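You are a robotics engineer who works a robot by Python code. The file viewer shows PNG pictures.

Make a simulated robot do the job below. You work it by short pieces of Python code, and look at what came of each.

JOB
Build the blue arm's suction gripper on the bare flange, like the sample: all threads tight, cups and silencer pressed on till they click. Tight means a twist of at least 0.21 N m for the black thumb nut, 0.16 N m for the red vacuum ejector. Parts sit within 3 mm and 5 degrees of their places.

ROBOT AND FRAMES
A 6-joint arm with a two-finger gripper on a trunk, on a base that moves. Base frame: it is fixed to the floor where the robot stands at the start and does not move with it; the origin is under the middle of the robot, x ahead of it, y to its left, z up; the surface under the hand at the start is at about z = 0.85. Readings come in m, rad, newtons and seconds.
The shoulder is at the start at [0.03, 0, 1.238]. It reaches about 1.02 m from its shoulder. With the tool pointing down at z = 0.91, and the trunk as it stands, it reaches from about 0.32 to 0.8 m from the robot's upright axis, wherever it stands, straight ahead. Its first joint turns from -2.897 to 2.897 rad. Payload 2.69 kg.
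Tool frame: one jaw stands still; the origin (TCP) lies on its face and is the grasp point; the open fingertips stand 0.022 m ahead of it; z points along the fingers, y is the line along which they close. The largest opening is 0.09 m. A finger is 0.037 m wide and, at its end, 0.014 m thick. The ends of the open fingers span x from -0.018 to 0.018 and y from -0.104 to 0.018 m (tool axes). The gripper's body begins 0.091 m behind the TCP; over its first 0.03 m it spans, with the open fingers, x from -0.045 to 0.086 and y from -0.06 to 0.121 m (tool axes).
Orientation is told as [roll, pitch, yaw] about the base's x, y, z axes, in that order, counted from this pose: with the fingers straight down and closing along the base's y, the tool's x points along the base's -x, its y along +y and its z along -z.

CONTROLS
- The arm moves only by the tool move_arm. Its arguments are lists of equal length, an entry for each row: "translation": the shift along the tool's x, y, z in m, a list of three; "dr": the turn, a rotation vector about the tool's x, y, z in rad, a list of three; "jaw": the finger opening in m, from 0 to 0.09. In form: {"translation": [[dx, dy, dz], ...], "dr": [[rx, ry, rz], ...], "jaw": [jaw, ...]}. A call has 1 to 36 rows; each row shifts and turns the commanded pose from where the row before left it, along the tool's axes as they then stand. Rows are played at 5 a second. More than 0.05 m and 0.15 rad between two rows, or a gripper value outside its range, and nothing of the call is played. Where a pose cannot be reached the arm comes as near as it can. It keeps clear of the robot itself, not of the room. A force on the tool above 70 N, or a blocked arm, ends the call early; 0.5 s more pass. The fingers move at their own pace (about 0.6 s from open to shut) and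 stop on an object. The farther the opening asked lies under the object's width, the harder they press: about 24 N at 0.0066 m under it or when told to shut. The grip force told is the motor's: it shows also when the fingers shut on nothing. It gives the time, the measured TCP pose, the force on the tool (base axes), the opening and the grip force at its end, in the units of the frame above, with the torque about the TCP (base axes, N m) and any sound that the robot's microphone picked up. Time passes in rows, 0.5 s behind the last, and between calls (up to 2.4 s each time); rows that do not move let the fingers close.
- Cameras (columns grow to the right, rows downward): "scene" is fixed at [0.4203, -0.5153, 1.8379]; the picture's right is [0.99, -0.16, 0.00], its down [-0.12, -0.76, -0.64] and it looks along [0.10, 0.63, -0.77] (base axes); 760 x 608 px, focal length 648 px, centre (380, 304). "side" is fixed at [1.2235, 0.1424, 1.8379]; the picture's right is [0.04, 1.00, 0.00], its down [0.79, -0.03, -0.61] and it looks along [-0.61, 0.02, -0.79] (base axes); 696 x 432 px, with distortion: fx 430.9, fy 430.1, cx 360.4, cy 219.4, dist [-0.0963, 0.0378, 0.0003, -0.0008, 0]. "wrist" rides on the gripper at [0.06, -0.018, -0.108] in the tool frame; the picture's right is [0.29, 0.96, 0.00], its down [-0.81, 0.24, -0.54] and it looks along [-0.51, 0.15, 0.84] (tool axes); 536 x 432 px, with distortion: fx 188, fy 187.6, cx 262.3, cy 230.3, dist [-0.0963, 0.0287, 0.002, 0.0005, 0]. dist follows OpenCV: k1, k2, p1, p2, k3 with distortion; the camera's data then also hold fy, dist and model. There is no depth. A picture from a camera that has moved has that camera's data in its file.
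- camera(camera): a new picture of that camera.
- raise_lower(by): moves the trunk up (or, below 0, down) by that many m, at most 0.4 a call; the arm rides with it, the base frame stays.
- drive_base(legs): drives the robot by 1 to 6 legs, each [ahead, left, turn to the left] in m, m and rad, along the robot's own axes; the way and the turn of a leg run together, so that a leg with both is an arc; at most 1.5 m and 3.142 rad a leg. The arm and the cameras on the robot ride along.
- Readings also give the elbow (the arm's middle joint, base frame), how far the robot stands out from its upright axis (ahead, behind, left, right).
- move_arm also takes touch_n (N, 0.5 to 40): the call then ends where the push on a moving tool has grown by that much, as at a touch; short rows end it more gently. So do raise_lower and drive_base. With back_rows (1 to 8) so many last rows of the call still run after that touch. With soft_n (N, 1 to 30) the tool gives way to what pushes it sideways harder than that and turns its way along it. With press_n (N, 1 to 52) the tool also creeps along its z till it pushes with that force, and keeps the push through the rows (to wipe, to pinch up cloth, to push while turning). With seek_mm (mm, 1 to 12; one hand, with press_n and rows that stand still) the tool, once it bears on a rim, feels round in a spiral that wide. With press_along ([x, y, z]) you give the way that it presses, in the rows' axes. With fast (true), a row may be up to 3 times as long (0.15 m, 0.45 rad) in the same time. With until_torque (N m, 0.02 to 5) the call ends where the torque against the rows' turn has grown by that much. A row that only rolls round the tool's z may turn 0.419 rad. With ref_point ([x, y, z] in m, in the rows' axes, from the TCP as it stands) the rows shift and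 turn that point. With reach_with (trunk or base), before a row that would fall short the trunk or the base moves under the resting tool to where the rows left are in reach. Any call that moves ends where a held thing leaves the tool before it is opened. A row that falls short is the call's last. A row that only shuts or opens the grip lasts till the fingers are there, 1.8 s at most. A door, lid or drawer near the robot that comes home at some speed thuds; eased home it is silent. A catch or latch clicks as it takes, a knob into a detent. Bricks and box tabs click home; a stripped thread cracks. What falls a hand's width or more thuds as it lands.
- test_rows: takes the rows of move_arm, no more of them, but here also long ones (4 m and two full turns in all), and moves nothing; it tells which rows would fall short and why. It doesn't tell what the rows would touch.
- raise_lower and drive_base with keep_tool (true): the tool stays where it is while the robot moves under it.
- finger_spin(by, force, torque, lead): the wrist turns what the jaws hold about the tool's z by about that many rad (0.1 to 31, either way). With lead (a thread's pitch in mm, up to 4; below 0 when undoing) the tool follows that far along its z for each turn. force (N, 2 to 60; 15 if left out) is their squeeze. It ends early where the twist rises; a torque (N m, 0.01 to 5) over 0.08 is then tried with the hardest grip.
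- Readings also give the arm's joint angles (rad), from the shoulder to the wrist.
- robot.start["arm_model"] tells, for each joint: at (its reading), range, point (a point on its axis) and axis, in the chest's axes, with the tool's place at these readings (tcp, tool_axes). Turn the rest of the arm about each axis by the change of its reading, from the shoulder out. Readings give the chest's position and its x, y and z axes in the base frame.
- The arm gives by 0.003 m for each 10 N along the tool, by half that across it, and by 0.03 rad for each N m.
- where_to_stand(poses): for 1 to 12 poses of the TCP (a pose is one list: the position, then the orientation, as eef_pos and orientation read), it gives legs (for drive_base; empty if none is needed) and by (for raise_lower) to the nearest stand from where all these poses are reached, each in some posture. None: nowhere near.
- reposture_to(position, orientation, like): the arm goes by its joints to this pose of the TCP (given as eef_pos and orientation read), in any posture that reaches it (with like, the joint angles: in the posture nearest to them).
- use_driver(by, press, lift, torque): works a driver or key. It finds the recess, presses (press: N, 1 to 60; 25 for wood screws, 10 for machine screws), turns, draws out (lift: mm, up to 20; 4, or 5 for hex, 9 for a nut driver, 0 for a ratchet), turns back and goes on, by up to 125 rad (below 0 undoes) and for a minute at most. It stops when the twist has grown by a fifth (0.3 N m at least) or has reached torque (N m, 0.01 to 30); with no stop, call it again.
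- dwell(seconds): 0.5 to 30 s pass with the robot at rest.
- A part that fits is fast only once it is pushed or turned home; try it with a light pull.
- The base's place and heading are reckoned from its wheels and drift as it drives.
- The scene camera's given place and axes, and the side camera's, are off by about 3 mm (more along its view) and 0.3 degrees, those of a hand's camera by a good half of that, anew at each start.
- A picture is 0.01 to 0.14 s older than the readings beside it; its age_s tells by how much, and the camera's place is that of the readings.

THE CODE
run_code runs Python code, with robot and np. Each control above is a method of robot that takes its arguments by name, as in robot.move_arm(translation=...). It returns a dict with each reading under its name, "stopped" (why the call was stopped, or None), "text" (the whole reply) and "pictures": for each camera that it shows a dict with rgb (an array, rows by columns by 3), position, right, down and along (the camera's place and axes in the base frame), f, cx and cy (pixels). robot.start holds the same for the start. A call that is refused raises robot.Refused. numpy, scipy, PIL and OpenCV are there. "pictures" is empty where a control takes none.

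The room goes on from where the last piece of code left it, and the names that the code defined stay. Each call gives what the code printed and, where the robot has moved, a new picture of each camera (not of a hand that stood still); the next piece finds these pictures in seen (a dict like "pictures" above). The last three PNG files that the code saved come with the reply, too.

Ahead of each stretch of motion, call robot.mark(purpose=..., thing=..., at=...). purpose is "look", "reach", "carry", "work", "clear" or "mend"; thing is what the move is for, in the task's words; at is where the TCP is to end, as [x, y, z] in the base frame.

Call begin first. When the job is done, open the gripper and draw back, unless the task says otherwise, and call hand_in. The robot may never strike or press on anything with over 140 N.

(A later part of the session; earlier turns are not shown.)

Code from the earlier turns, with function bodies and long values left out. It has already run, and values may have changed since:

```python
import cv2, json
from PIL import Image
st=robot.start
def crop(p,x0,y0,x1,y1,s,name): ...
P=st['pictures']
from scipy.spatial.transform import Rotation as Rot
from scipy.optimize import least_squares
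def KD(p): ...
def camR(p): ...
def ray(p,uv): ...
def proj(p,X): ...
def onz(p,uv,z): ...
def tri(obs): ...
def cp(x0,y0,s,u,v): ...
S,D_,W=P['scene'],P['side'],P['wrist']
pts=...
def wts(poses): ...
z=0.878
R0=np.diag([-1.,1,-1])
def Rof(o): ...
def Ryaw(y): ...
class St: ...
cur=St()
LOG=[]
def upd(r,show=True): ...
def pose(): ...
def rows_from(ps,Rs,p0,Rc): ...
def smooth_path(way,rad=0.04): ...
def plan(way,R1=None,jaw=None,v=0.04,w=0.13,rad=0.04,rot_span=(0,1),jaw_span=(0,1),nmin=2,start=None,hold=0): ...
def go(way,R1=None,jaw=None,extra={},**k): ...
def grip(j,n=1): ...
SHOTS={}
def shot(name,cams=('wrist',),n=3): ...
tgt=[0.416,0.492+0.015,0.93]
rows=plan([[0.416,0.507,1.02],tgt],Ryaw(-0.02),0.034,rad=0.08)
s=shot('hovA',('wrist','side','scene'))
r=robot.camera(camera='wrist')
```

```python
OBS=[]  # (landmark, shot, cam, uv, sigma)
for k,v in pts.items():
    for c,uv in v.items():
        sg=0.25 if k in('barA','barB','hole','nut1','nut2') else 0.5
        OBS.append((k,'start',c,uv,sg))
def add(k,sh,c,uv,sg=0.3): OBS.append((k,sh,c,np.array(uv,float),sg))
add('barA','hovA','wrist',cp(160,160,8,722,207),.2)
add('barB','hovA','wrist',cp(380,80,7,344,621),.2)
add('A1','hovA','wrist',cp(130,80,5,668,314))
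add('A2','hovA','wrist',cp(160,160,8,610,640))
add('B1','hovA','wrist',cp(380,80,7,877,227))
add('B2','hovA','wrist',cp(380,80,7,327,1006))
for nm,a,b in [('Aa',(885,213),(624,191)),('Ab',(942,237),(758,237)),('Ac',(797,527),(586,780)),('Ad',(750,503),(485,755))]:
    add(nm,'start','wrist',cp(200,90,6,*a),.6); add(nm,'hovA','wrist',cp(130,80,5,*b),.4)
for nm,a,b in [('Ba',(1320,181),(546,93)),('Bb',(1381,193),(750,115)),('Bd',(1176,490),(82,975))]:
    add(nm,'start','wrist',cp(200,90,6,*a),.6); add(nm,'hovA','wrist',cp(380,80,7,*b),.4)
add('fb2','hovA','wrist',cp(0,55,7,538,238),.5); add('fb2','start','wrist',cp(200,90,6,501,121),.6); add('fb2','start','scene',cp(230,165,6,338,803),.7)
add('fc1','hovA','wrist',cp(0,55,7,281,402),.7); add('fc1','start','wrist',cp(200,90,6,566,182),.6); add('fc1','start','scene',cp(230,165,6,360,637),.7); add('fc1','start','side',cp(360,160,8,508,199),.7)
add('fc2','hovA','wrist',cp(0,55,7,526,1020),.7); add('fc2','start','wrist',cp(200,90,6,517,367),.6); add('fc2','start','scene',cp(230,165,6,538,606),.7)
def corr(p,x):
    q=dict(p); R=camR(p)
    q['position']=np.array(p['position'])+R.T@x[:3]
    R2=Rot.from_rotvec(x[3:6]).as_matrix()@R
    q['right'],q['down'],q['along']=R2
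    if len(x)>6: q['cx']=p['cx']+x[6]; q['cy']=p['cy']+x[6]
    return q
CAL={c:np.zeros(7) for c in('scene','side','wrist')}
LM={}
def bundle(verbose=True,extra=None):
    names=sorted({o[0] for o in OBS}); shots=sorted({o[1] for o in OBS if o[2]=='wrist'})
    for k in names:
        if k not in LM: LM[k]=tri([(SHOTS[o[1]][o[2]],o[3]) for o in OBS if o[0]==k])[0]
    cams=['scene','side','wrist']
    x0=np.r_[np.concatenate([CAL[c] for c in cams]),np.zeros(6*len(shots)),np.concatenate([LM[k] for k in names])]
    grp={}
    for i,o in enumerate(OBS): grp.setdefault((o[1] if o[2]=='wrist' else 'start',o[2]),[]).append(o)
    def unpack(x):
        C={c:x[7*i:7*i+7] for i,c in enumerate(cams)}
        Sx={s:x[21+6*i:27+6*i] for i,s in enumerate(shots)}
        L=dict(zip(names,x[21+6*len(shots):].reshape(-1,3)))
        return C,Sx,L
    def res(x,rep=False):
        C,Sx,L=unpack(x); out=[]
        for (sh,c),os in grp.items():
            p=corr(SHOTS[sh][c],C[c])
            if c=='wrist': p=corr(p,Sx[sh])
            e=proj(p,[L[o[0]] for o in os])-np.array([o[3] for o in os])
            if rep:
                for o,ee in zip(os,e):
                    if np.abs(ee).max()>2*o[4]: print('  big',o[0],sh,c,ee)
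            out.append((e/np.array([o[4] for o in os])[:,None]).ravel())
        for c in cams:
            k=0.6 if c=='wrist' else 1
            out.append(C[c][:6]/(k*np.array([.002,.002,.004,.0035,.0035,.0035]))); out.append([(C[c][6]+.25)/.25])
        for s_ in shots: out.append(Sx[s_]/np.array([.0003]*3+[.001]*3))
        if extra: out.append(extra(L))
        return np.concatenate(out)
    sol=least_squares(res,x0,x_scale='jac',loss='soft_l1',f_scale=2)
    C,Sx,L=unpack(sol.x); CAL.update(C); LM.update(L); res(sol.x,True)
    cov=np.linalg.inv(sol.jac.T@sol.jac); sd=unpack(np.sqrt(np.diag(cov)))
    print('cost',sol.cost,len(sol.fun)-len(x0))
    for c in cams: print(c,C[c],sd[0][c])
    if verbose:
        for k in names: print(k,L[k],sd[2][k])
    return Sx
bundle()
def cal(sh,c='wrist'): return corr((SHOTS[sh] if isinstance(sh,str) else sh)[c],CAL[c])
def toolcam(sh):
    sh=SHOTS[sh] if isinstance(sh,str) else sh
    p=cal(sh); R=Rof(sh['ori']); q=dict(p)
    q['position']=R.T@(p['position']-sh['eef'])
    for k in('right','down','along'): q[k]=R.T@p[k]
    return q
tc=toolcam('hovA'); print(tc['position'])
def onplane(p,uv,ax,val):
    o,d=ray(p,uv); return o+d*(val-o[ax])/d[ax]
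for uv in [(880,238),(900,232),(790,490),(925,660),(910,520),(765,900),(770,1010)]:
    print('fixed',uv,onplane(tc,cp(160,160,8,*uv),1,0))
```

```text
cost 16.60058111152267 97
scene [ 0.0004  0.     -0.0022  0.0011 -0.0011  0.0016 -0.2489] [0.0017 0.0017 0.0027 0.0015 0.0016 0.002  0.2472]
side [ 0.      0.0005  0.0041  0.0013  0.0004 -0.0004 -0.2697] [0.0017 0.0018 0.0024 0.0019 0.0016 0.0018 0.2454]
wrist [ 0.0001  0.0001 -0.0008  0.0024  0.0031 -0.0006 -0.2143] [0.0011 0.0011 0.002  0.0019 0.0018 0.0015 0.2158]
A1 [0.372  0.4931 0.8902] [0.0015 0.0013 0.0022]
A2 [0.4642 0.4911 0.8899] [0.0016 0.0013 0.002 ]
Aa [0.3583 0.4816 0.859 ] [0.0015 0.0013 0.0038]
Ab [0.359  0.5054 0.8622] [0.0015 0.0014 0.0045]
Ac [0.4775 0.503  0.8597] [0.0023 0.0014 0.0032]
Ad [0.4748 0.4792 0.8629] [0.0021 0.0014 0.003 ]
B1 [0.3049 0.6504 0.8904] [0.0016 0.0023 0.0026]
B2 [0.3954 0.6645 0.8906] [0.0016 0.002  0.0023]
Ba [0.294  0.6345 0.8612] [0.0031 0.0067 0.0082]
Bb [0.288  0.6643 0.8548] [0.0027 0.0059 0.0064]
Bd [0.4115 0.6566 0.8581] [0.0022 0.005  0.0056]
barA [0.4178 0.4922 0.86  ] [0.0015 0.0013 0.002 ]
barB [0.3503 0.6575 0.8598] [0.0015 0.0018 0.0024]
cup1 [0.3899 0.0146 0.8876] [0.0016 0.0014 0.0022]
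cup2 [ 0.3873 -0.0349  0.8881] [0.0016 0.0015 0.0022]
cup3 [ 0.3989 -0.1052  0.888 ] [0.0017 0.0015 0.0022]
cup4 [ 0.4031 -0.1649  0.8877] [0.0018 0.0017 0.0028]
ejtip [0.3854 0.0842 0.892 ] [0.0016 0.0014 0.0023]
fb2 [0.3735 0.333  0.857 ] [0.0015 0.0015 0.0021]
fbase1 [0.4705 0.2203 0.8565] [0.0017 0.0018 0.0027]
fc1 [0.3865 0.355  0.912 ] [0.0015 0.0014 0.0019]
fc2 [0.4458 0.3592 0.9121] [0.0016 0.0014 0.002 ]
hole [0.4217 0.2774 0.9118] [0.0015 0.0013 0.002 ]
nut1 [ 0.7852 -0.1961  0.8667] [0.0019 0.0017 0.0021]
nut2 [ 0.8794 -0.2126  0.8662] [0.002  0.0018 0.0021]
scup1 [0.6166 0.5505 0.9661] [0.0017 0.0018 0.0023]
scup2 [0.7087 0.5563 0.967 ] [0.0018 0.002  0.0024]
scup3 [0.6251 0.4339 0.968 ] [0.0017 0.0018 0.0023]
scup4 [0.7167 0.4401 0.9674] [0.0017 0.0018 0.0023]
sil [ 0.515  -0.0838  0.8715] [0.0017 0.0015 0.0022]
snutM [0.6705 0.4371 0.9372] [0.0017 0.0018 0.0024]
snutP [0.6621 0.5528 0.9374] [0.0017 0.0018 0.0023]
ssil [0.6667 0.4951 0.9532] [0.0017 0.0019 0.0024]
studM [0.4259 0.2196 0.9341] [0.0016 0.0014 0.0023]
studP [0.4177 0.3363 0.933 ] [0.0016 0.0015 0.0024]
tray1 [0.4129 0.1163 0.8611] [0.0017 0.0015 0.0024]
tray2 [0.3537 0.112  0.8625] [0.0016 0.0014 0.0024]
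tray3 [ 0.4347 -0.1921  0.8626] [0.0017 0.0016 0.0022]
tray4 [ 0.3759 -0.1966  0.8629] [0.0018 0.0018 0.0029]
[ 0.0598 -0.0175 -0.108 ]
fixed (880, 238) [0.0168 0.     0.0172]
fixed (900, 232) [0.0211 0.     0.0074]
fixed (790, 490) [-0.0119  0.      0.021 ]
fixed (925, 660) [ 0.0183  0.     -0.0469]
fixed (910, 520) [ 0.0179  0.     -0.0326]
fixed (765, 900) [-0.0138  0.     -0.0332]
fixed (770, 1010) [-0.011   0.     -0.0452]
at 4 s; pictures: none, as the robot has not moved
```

```python
def overlay(p,polys,x0,y0,x1,y1,s,name,gain=1.0):
    im=cv2.resize(p['rgb'][y0:y1,x0:x1],None,fx=s,fy=s,interpolation=cv2.INTER_CUBIC)
    im=np.ascontiguousarray((255*(im/255.)**(1/gain)).astype(np.uint8))
    for X,col in polys:
        uv=(proj(p,X)-[x0,y0]+.5)*s-.5
        if len(uv)==1: cv2.drawMarker(im,tuple(int(round(a)) for a in uv[0]),col,cv2.MARKER_CROSS,12,1)
        else: cv2.polylines(im,[np.round(uv*16).astype(np.int32)],False,col,1,cv2.LINE_AA,4)
    Image.fromarray(im).save(name)
def circ(c,r,ax=2,R=None):
    t=np.linspace(0,2*np.pi,49); X=np.zeros((49,3)); i,j=[k for k in range(3) if k!=ax]
    X[:,i]=r*np.cos(t);X[:,j]=r*np.sin(t)
    if R is not None: X=X@R.T
    return X+np.array(c)
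def rectify(p,origin,ex,ey,w,h,res,name=None,gain=1.0,grid=0.01):
    u,v=np.meshgrid(np.arange(int(w/res))*res,np.arange(int(h/res))*res)
    X=np.array(origin)+u.reshape(-1,1)*np.array(ex)+v.reshape(-1,1)*np.array(ey)
    uv=proj(p,X).astype(np.float32).reshape(*u.shape,2)
    im=cv2.remap(p['rgb'],uv[...,0],uv[...,1],cv2.INTER_CUBIC)
    im=np.ascontiguousarray((255*(im/255.)**(1/gain)).astype(np.uint8))
    if grid:
        ov=im.copy()
        for a in np.arange(0,w,grid): cv2.line(ov,(int(round(a/res)),0),(int(round(a/res)),im.shape[0]),(0,255,0),1)
        for a in np.arange(0,h,grid): cv2.line(ov,(0,int(round(a/res))),(im.shape[1],int(round(a/res))),(0,255,0),1)
        im=cv2.addWeighted(ov,.35,im,.65,0)
    if name: Image.fromarray(im).save(name)
    return im
rectify(tc,[0.0165,-0.08,-0.10],[0,1,0],[0,0,1],0.12,0.14,0.000125,'a.png',1.5)
rectify(toolcam('start'),[0.0165,-0.12,-0.10],[0,1,0],[0,0,1],0.16,0.14,0.000125,'b.png',1.5)
def tool_in(sh,c):
    sh=SHOTS[sh]; p=cal(sh,c); R=Rof(sh['ori']); q=dict(p)
    q['position']=R.T@(p['position']-sh['eef'])
    for k in('right','down','along'): q[k]=R.T@p[k]
    return q
_=rectify(tool_in('hovA','side'),[-0.0165,-0.08,-0.10],[0,1,0],[0,0,1],0.12,0.14,0.000125,'c.png',1.5)
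```

```text
at 4 s; pictures: a.png, b.png, c.png
```

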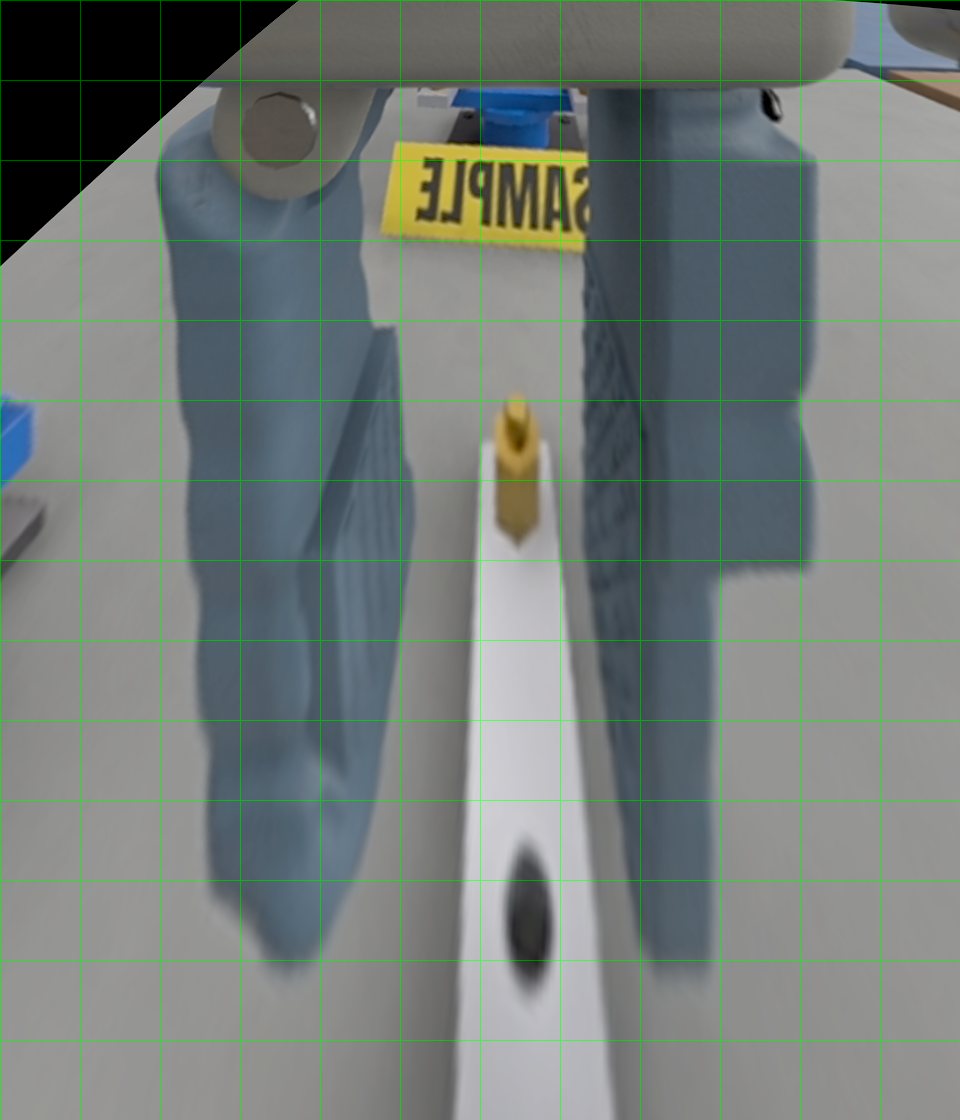

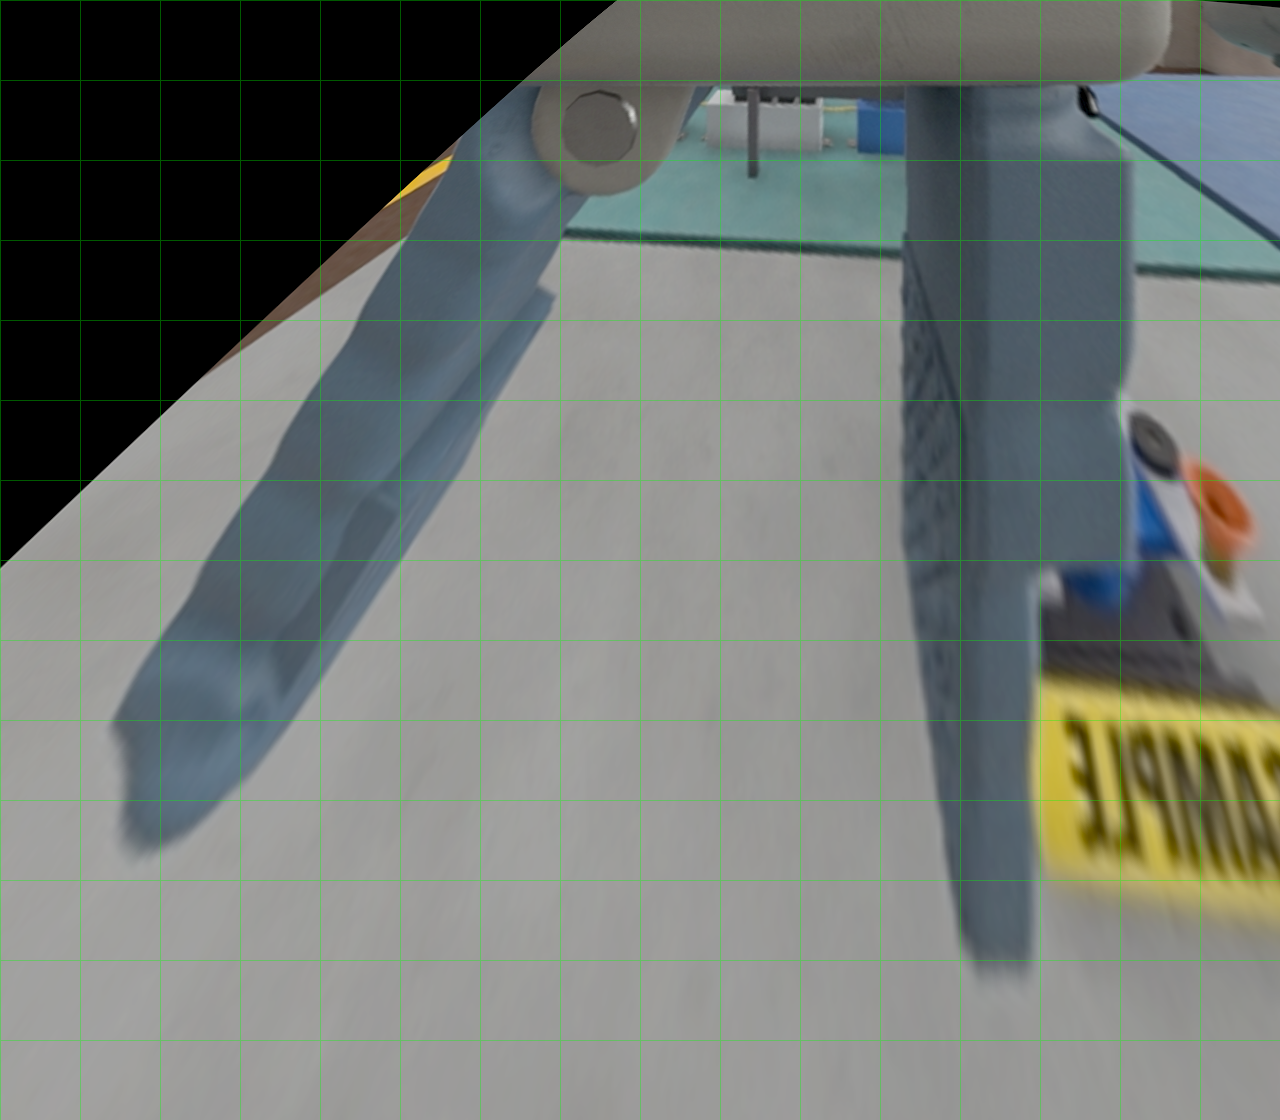

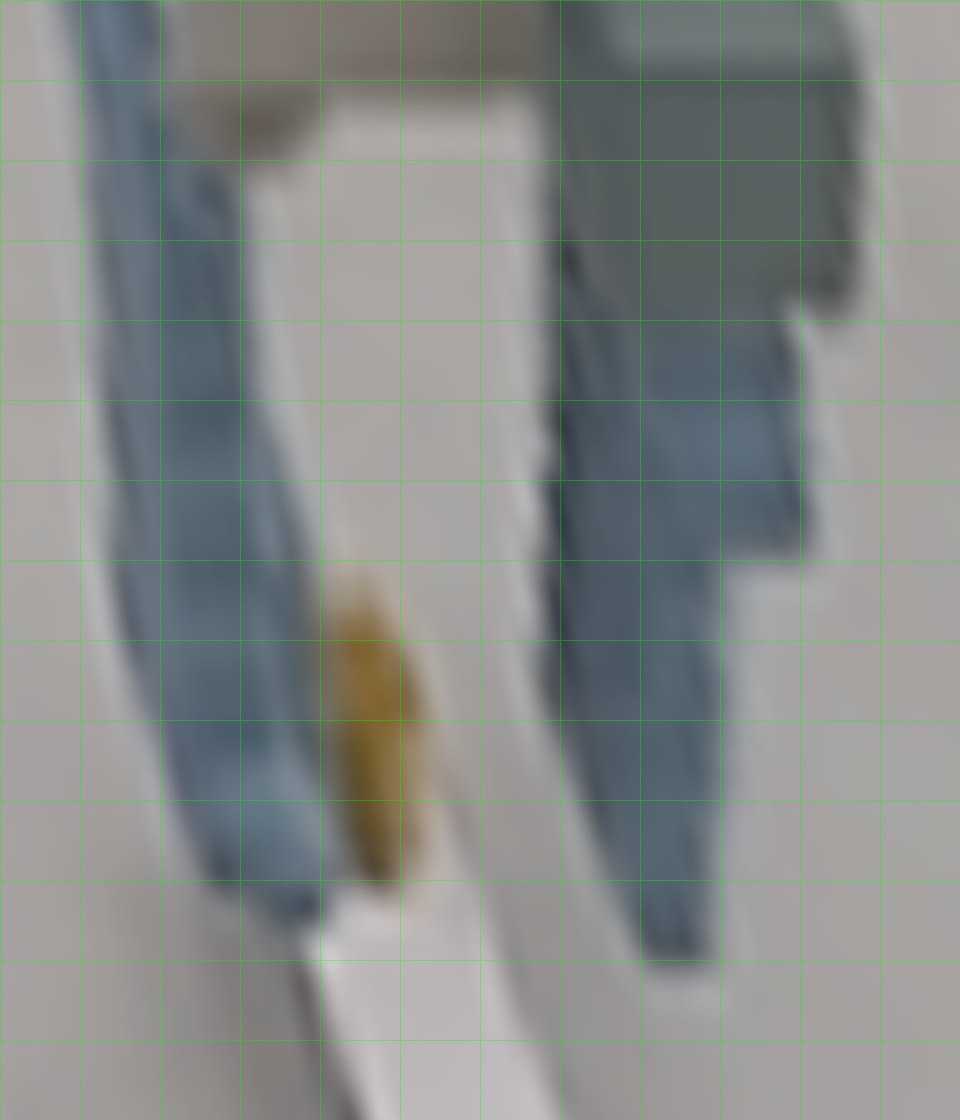

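```python
w=cal('hovA')
def zfit(p,xy,uv):
    zs=np.linspace(0.83,1.0,1701); e=np.linalg.norm(proj(p,np.c_[np.full_like(zs,xy[0]),np.full_like(zs,xy[1]),zs])-uv,axis=1); return zs[e.argmin()],e.min()
c=onz(w,cp(380,80,7,82,975),0.860); print(c,zfit(w,c,cp(380,80,7,55,955)))
c=onz(w,cp(380,80,7,546,93),0.860); print(c,zfit(w,c,cp(380,80,7,482,108)))
def Rz(a): return Rot.from_euler('z',a).as_matrix()
def barmodel(c,R,L=0.058,Wd=0.012,t=0.008,hr=0.008,hh=0.02,br=0.003,bh=0.03,holer=0.0045):
    polys=[]
    rect=np.array([[L,Wd,0],[L,-Wd,0],[-L,-Wd,0],[-L,Wd,0],[L,Wd,0]])
    polys+= [rect,rect-[0,0,t],circ([0,0,0],holer)]
    a=np.arange(7)*np.pi/3
    for sx in(-.046,.046):
        hx=np.c_[sx+hr*np.cos(a),hr*np.sin(a),0*a]
        polys+=[hx,hx+[0,0,hh],circ([sx,0,bh],br)]
    return [(p_@R.T+c,(0,255,0)) for p_ in polys]
yA=np.arctan2(*(LM['A2']-LM['A1'])[[1,0]]); yB=np.arctan2(*(LM['B2']-LM['B1'])[[1,0]]); print(yA,yB)
overlay(w,barmodel(LM['barA'],Rz(yA)),210,110,300,250,9,'a.png')
overlay(w,barmodel(LM['barB'],Rz(yB)),380,80,525,240,7,'b.png')
sc=cal('start','scene')
overlay(sc,[(circ(LM[k]-[0,0,h],0.015),(0,255,0)) for k in('nut1','nut2') for h in(0,0.015)],555,500,665,550,12,'c.png',1.5)
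```

```text
[0.4111 0.6547 0.86  ] (np.float64(0.8524999999999999), np.float64(0.36728673709254606))
[0.2938 0.6354 0.86  ] (np.float64(0.8519), np.float64(0.7103085868130082))
-0.022359111630546692 0.1541571905746458
at 4 s; pictures: a.png, b.png, c.png
```

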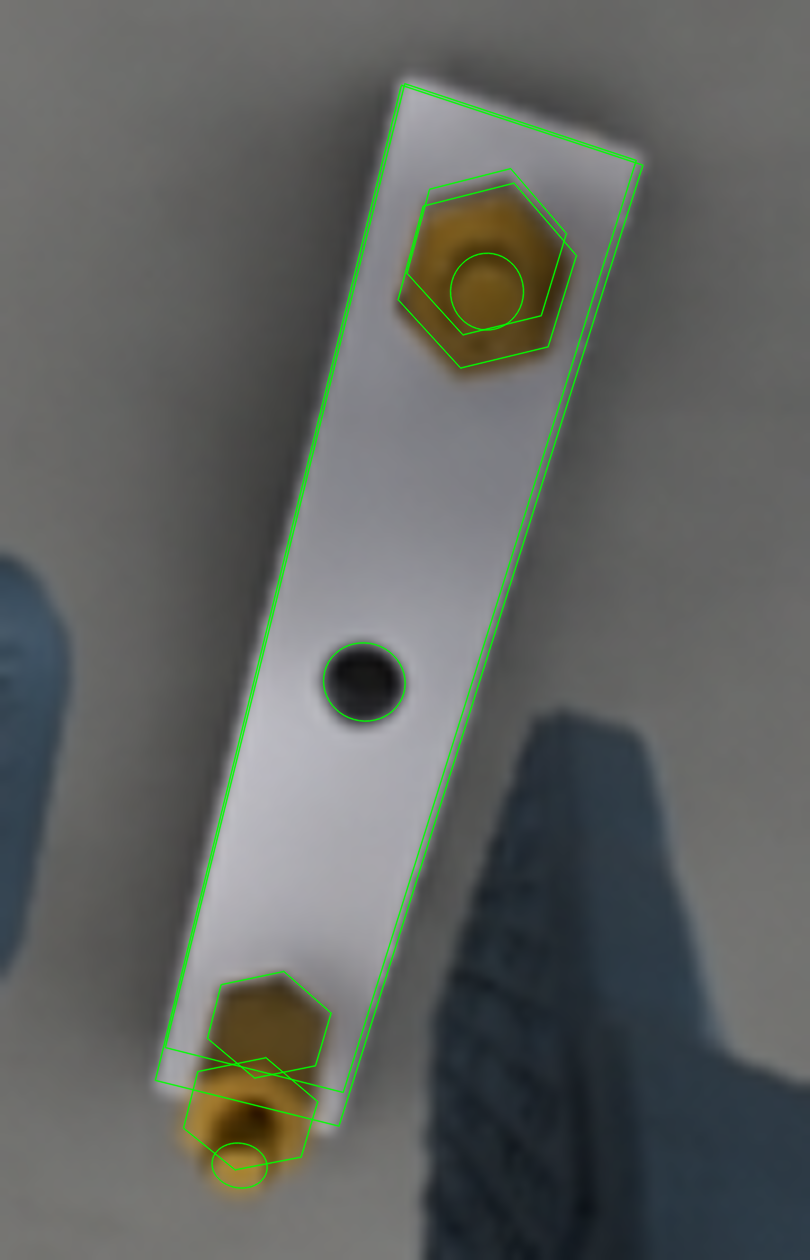

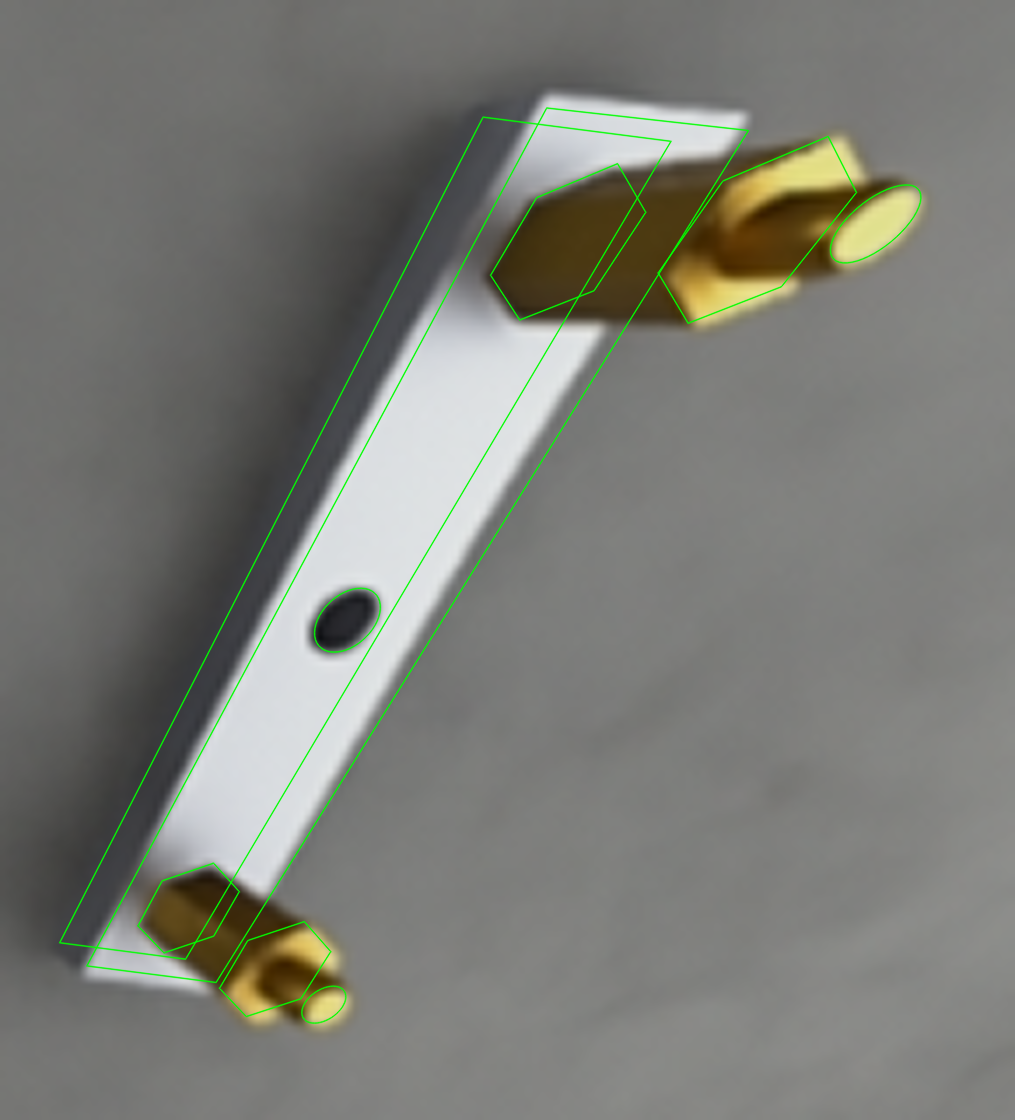

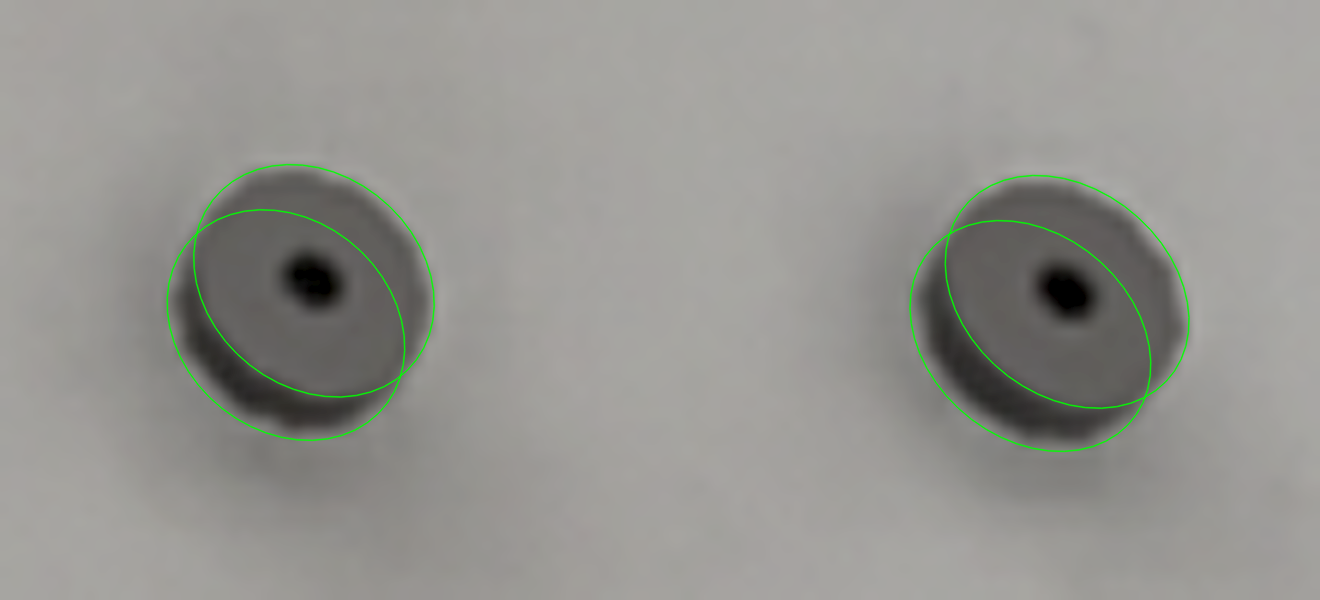

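```python
RA=Rz(yA); postA=LM['barA']+RA@[0.046,0,0]
t1=postA+RA@[0,0.0098,0]; t1[2]=0.889
robot.mark(purpose='reach',thing='first cup bar',at=t1.tolist())
r=go([[t1[0],t1[1],0.925],t1],Ryaw(yA),0.026,v=0.02,rad=0.015)
print(t1)
s=shot('A2')
w=cal('A2')
overlay(w,barmodel(LM['barA'],RA,L=.06,hh=.021),170,0,350,260,4,'a.png')
crop(robot.camera(camera='side')['pictures']['side'],440,160,510,230,14,'b.png')
```

```text
time: 5.6 | eef_pos: [0.4645, 0.5023, 0.8878] | orientation: [0.001, 0.002, -0.02] | wrist_force: [-0.6, 0.4, 0.4] | wrist_torque: [0.02, 0.01, 0.0] | opening: 0.0264 | grasp_force: 0.0 | joint angles: [-0.859, 1.114, 0.0, 1.297, 0.0, 0.728, 0.88] | joints allow a turn about the tool's z of: [2.094, -3.84] | robot x, y, heading: [0.0002, -0.0005, -0.002]
[0.464  0.5009 0.889 ]
at 6 s; pictures: scene, wrist, side, a.png, b.png
```

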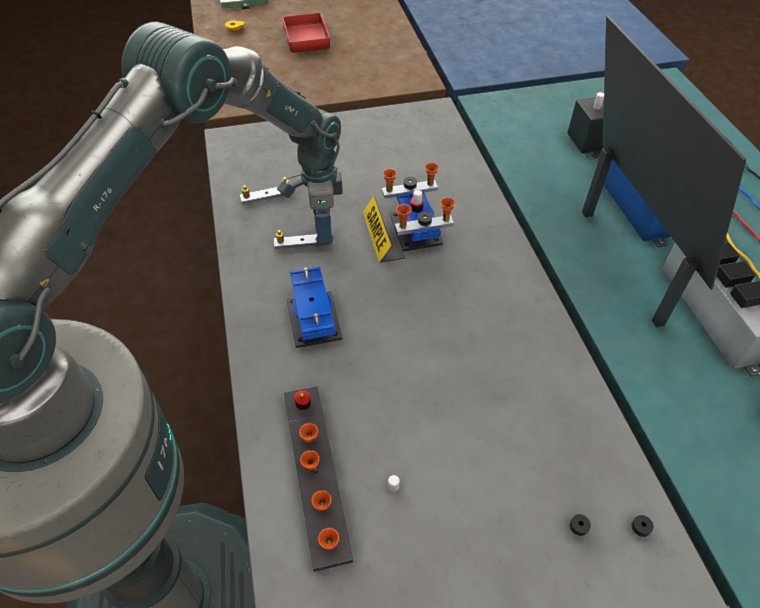

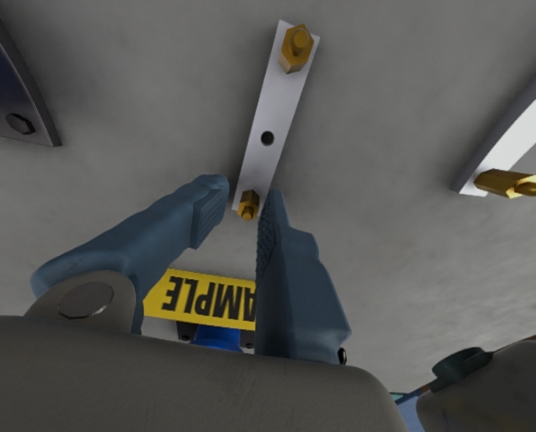

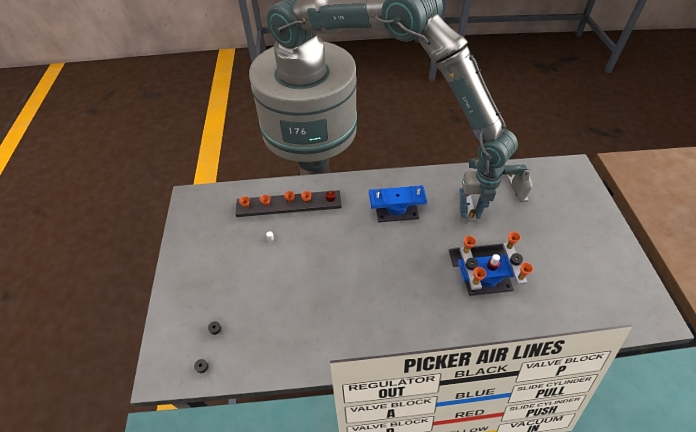

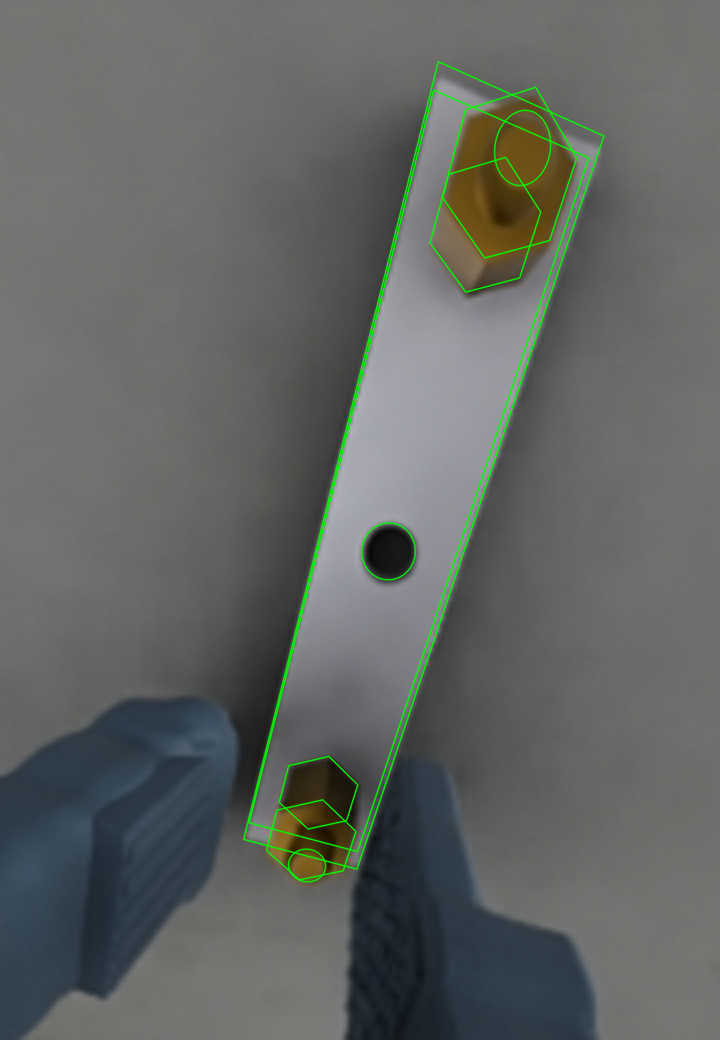

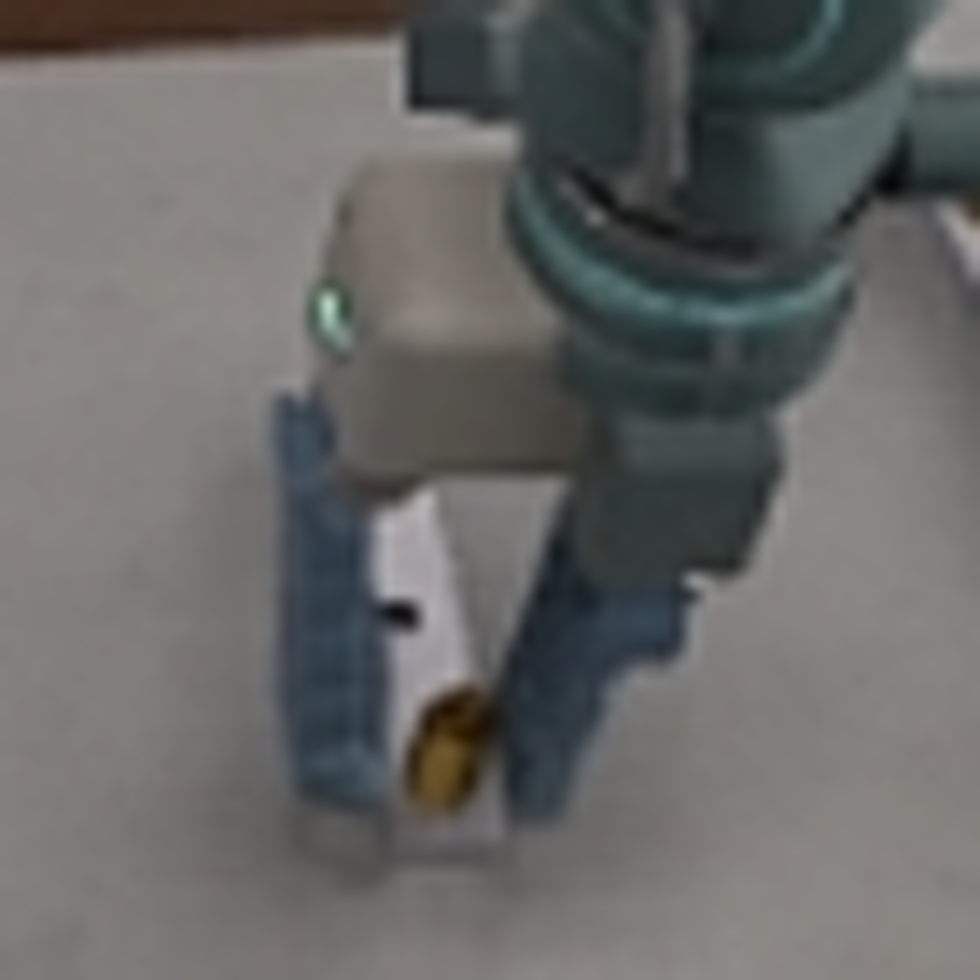

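```python
add('barA','A2','wrist',cp(170,0,4,389,553),.2)
add('A1','A2','wrist',cp(170,0,4,521,154),.6)
add('A2','A2','wrist',cp(170,0,4,307,865),.4)
p,R=pose()
t2=postA+RA@[0,0.0078,0]; t2[2]=0.8855
ps=[t2]+[t2-[0,0,0.001*i] for i in range(1,8)]
T,Dr=rows_from(ps,[Ryaw(yA)]*len(ps),p,R)
T.append([0,0,-0.001]);Dr.append([0,0,0])
robot.mark(purpose='reach',thing='first cup bar',at=[t2[0],t2[1],0.883])
r=upd(robot.move_arm(translation=T,dr=Dr,jaw=[0.022]*len(T),touch_n=2.5,back_rows=1)); cur.jaw=0.022
print(r['stopped'], t2)
```

```text
time: 8.2 | eef_pos: [0.4626, 0.4987, 0.884] | orientation: [-0.001, 0.002, -0.02] | wrist_force: [0.9, -0.3, 0.0] | wrist_torque: [0.0, 0.01, 0.01] | opening: 0.0225 | grasp_force: 0.0 | joint angles: [-0.857, 1.115, 0.0, 1.309, 0.0, 0.716, 0.878] | joints allow a turn about the tool's z of: [2.094, -3.84] | a touch in row 7; it went on from row 9 | robot x, y, heading: [0.0002, -0.0005, -0.002]
None [0.4639 0.4989 0.8855]
at 8 s; pictures: scene, wrist, side
```

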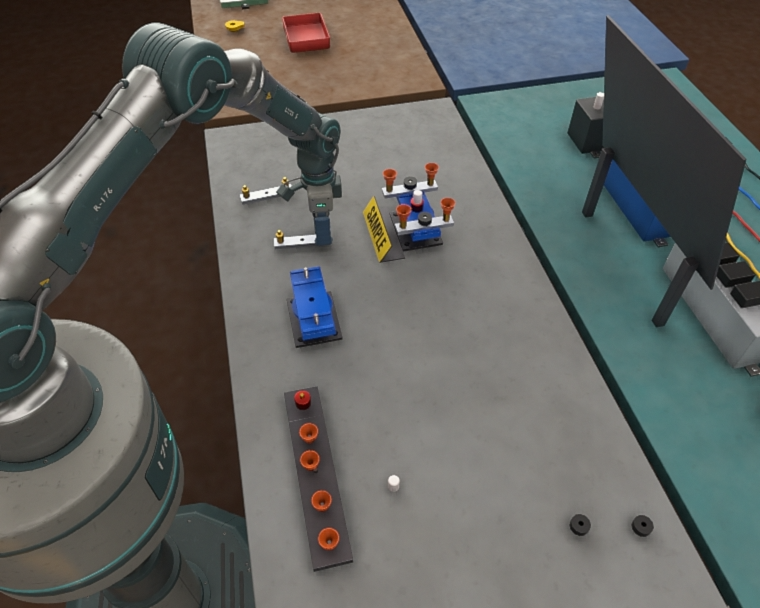

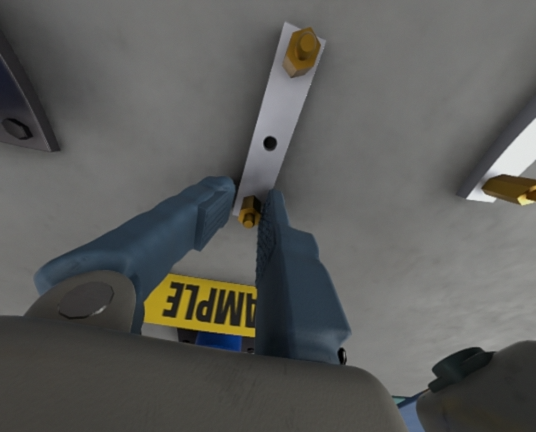

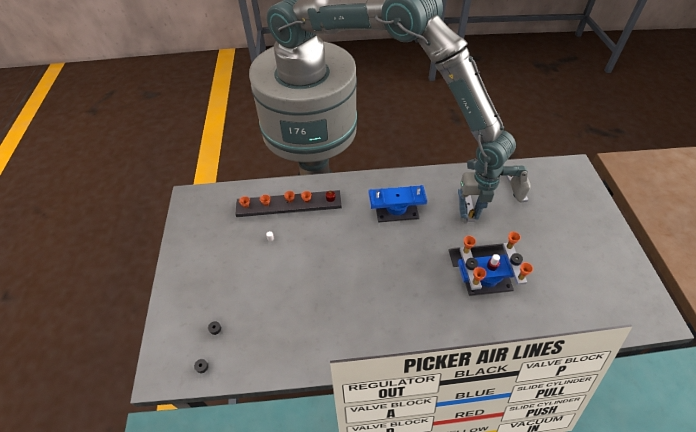

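```python
s=shot('A3')
robot.mark(purpose='reach',thing='first cup bar',at=cur.r['eef_pos'])
r=grip(0.0)
s=shot('A4')
overlay(cal('A3'),barmodel(LM['barA'],RA,L=.059,hh=.021),170,0,350,260,4,'a.png')
overlay(cal('A4'),barmodel(LM['barA'],RA,L=.059,hh=.021),170,0,350,260,4,'b.png')
_=rectify(toolcam('A4'),[0.0,-0.05,-0.04],[0,1,0],[0,0,1],0.07,0.08,0.0001,'c.png',1.5)
```

```text
time: 8.9 | eef_pos: [0.4628, 0.4982, 0.8835] | orientation: [-0.003, -0.003, -0.024] | wrist_force: [0.1, 0.9, 0.4] | mean force: [0.38, 0.43, -0.03] | wrist_torque: [0.02, -0.03, 0.05] | opening: 0.0147 | grasp_force: 23.5 | joint angles: [-0.857, 1.115, 0.0, 1.311, -0.005, 0.712, 0.883] | joints allow a turn about the tool's z of: [2.094, -3.84] | robot x, y, heading: [0.0002, -0.0005, -0.002]
at 9 s; pictures: scene, wrist, side, a.png, b.png, c.png
```

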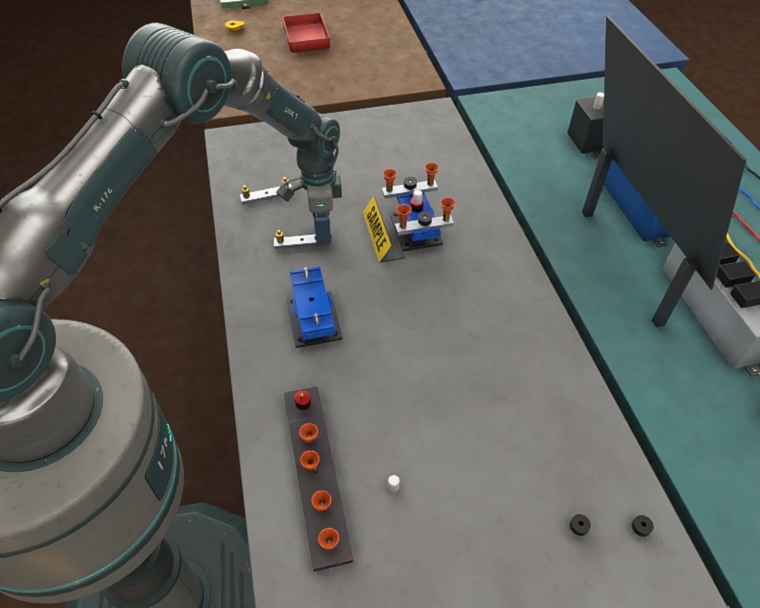

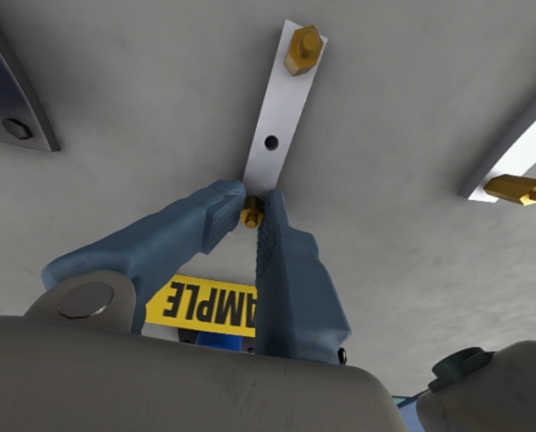

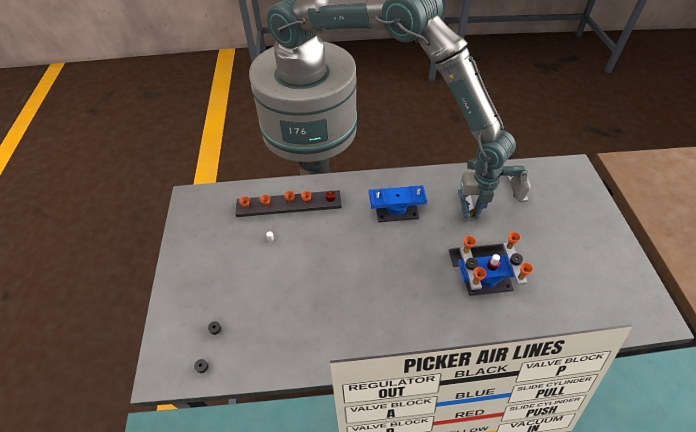

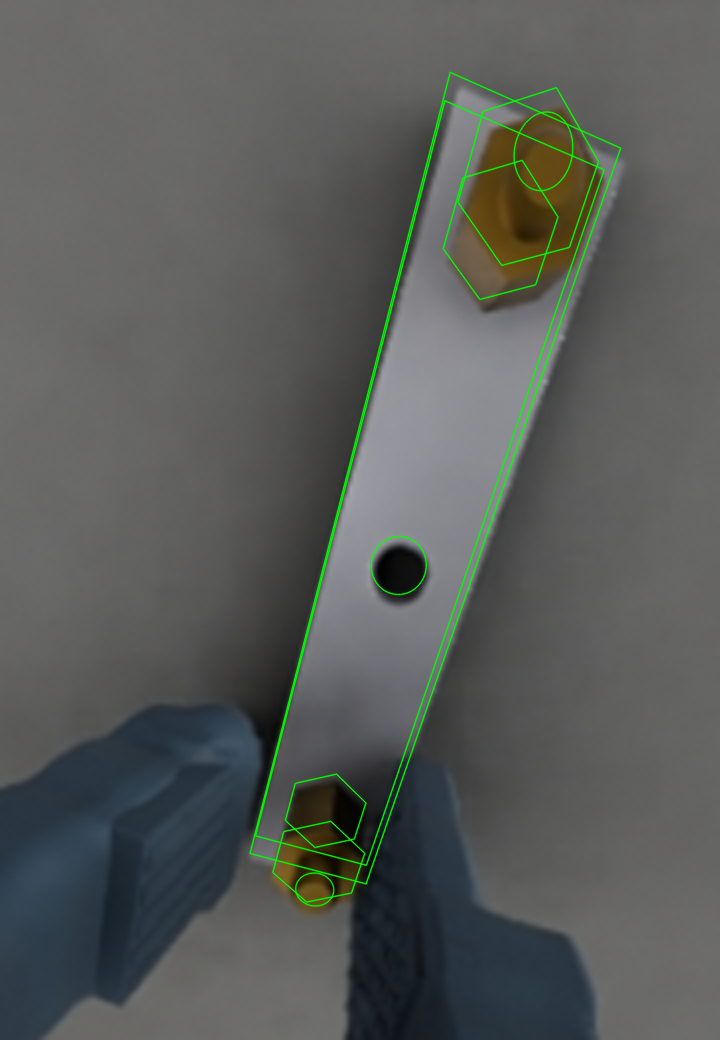

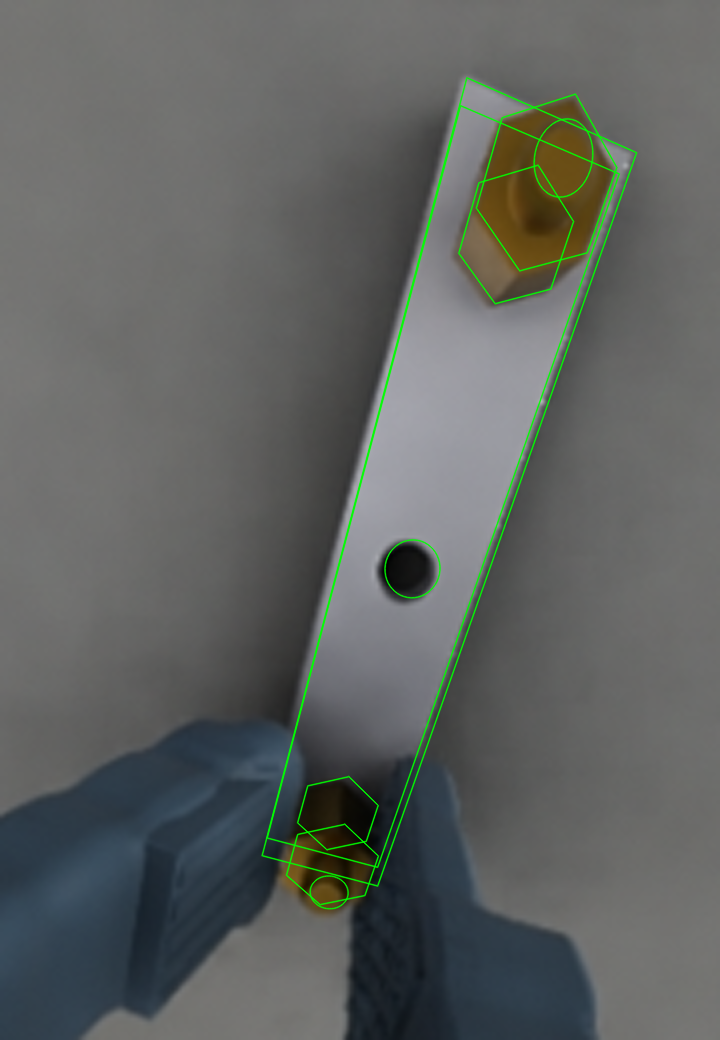

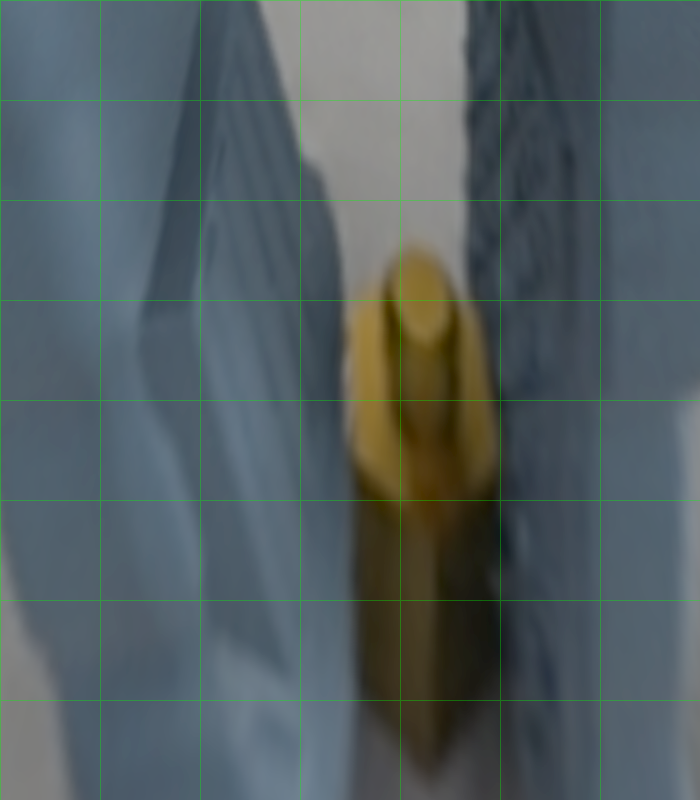

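```python
yF=np.arctan2(-(LM['studP']-LM['studM'])[0],(LM['studP']-LM['studM'])[1]); print(yF)
RF=Rz(yF)
hole_t=np.array([0.045,-0.0073,0.023])
def tcp_for(target,off_t,R): return np.array(target)-R@np.array(off_t)
t=tcp_for(LM['studM']+RF@[0,0.026,0],hole_t,Ryaw(yF)); t[2]=0.978
p,R=pose()
robot.mark(purpose='carry',thing='first cup bar',at=t.tolist())
r=go([[p[0],p[1],0.995],t+RF@[0,0.05,0.017],t],Ryaw(yF),v=0.035,rad=0.06,rot_span=(0.2,0.9))
print(t)
s=shot('A5',('wrist','side','scene'))
crop(s['wrist'],170,10,420,250,5,'a.png')
crop(s['scene'],270,230,370,350,9,'b.png')
```

```text
0.07088720163508554
time: 11.0 | eef_pos: [0.4638, 0.3494, 0.9956] | orientation: [0.011, -0.001, 0.048] | wrist_force: [0.1, -0.7, 0.2] | wrist_torque: [0.07, 0.03, -0.03] | opening: 0.0 | grasp_force: 16.6 | joint angles: [-0.675, 0.728, 0.0, 1.782, 0.014, 0.621, 0.616] | joints allow a turn about the tool's z of: [2.269, -3.491] | robot x, y, heading: [0.0002, -0.0005, -0.002] | heard: thud | stopped in row 9: the held thing left the tool; the commanded pose is now the measured one
[0.4685 0.256  0.978 ]
at 11 s; pictures: scene, wrist, side, a.png, b.png
```

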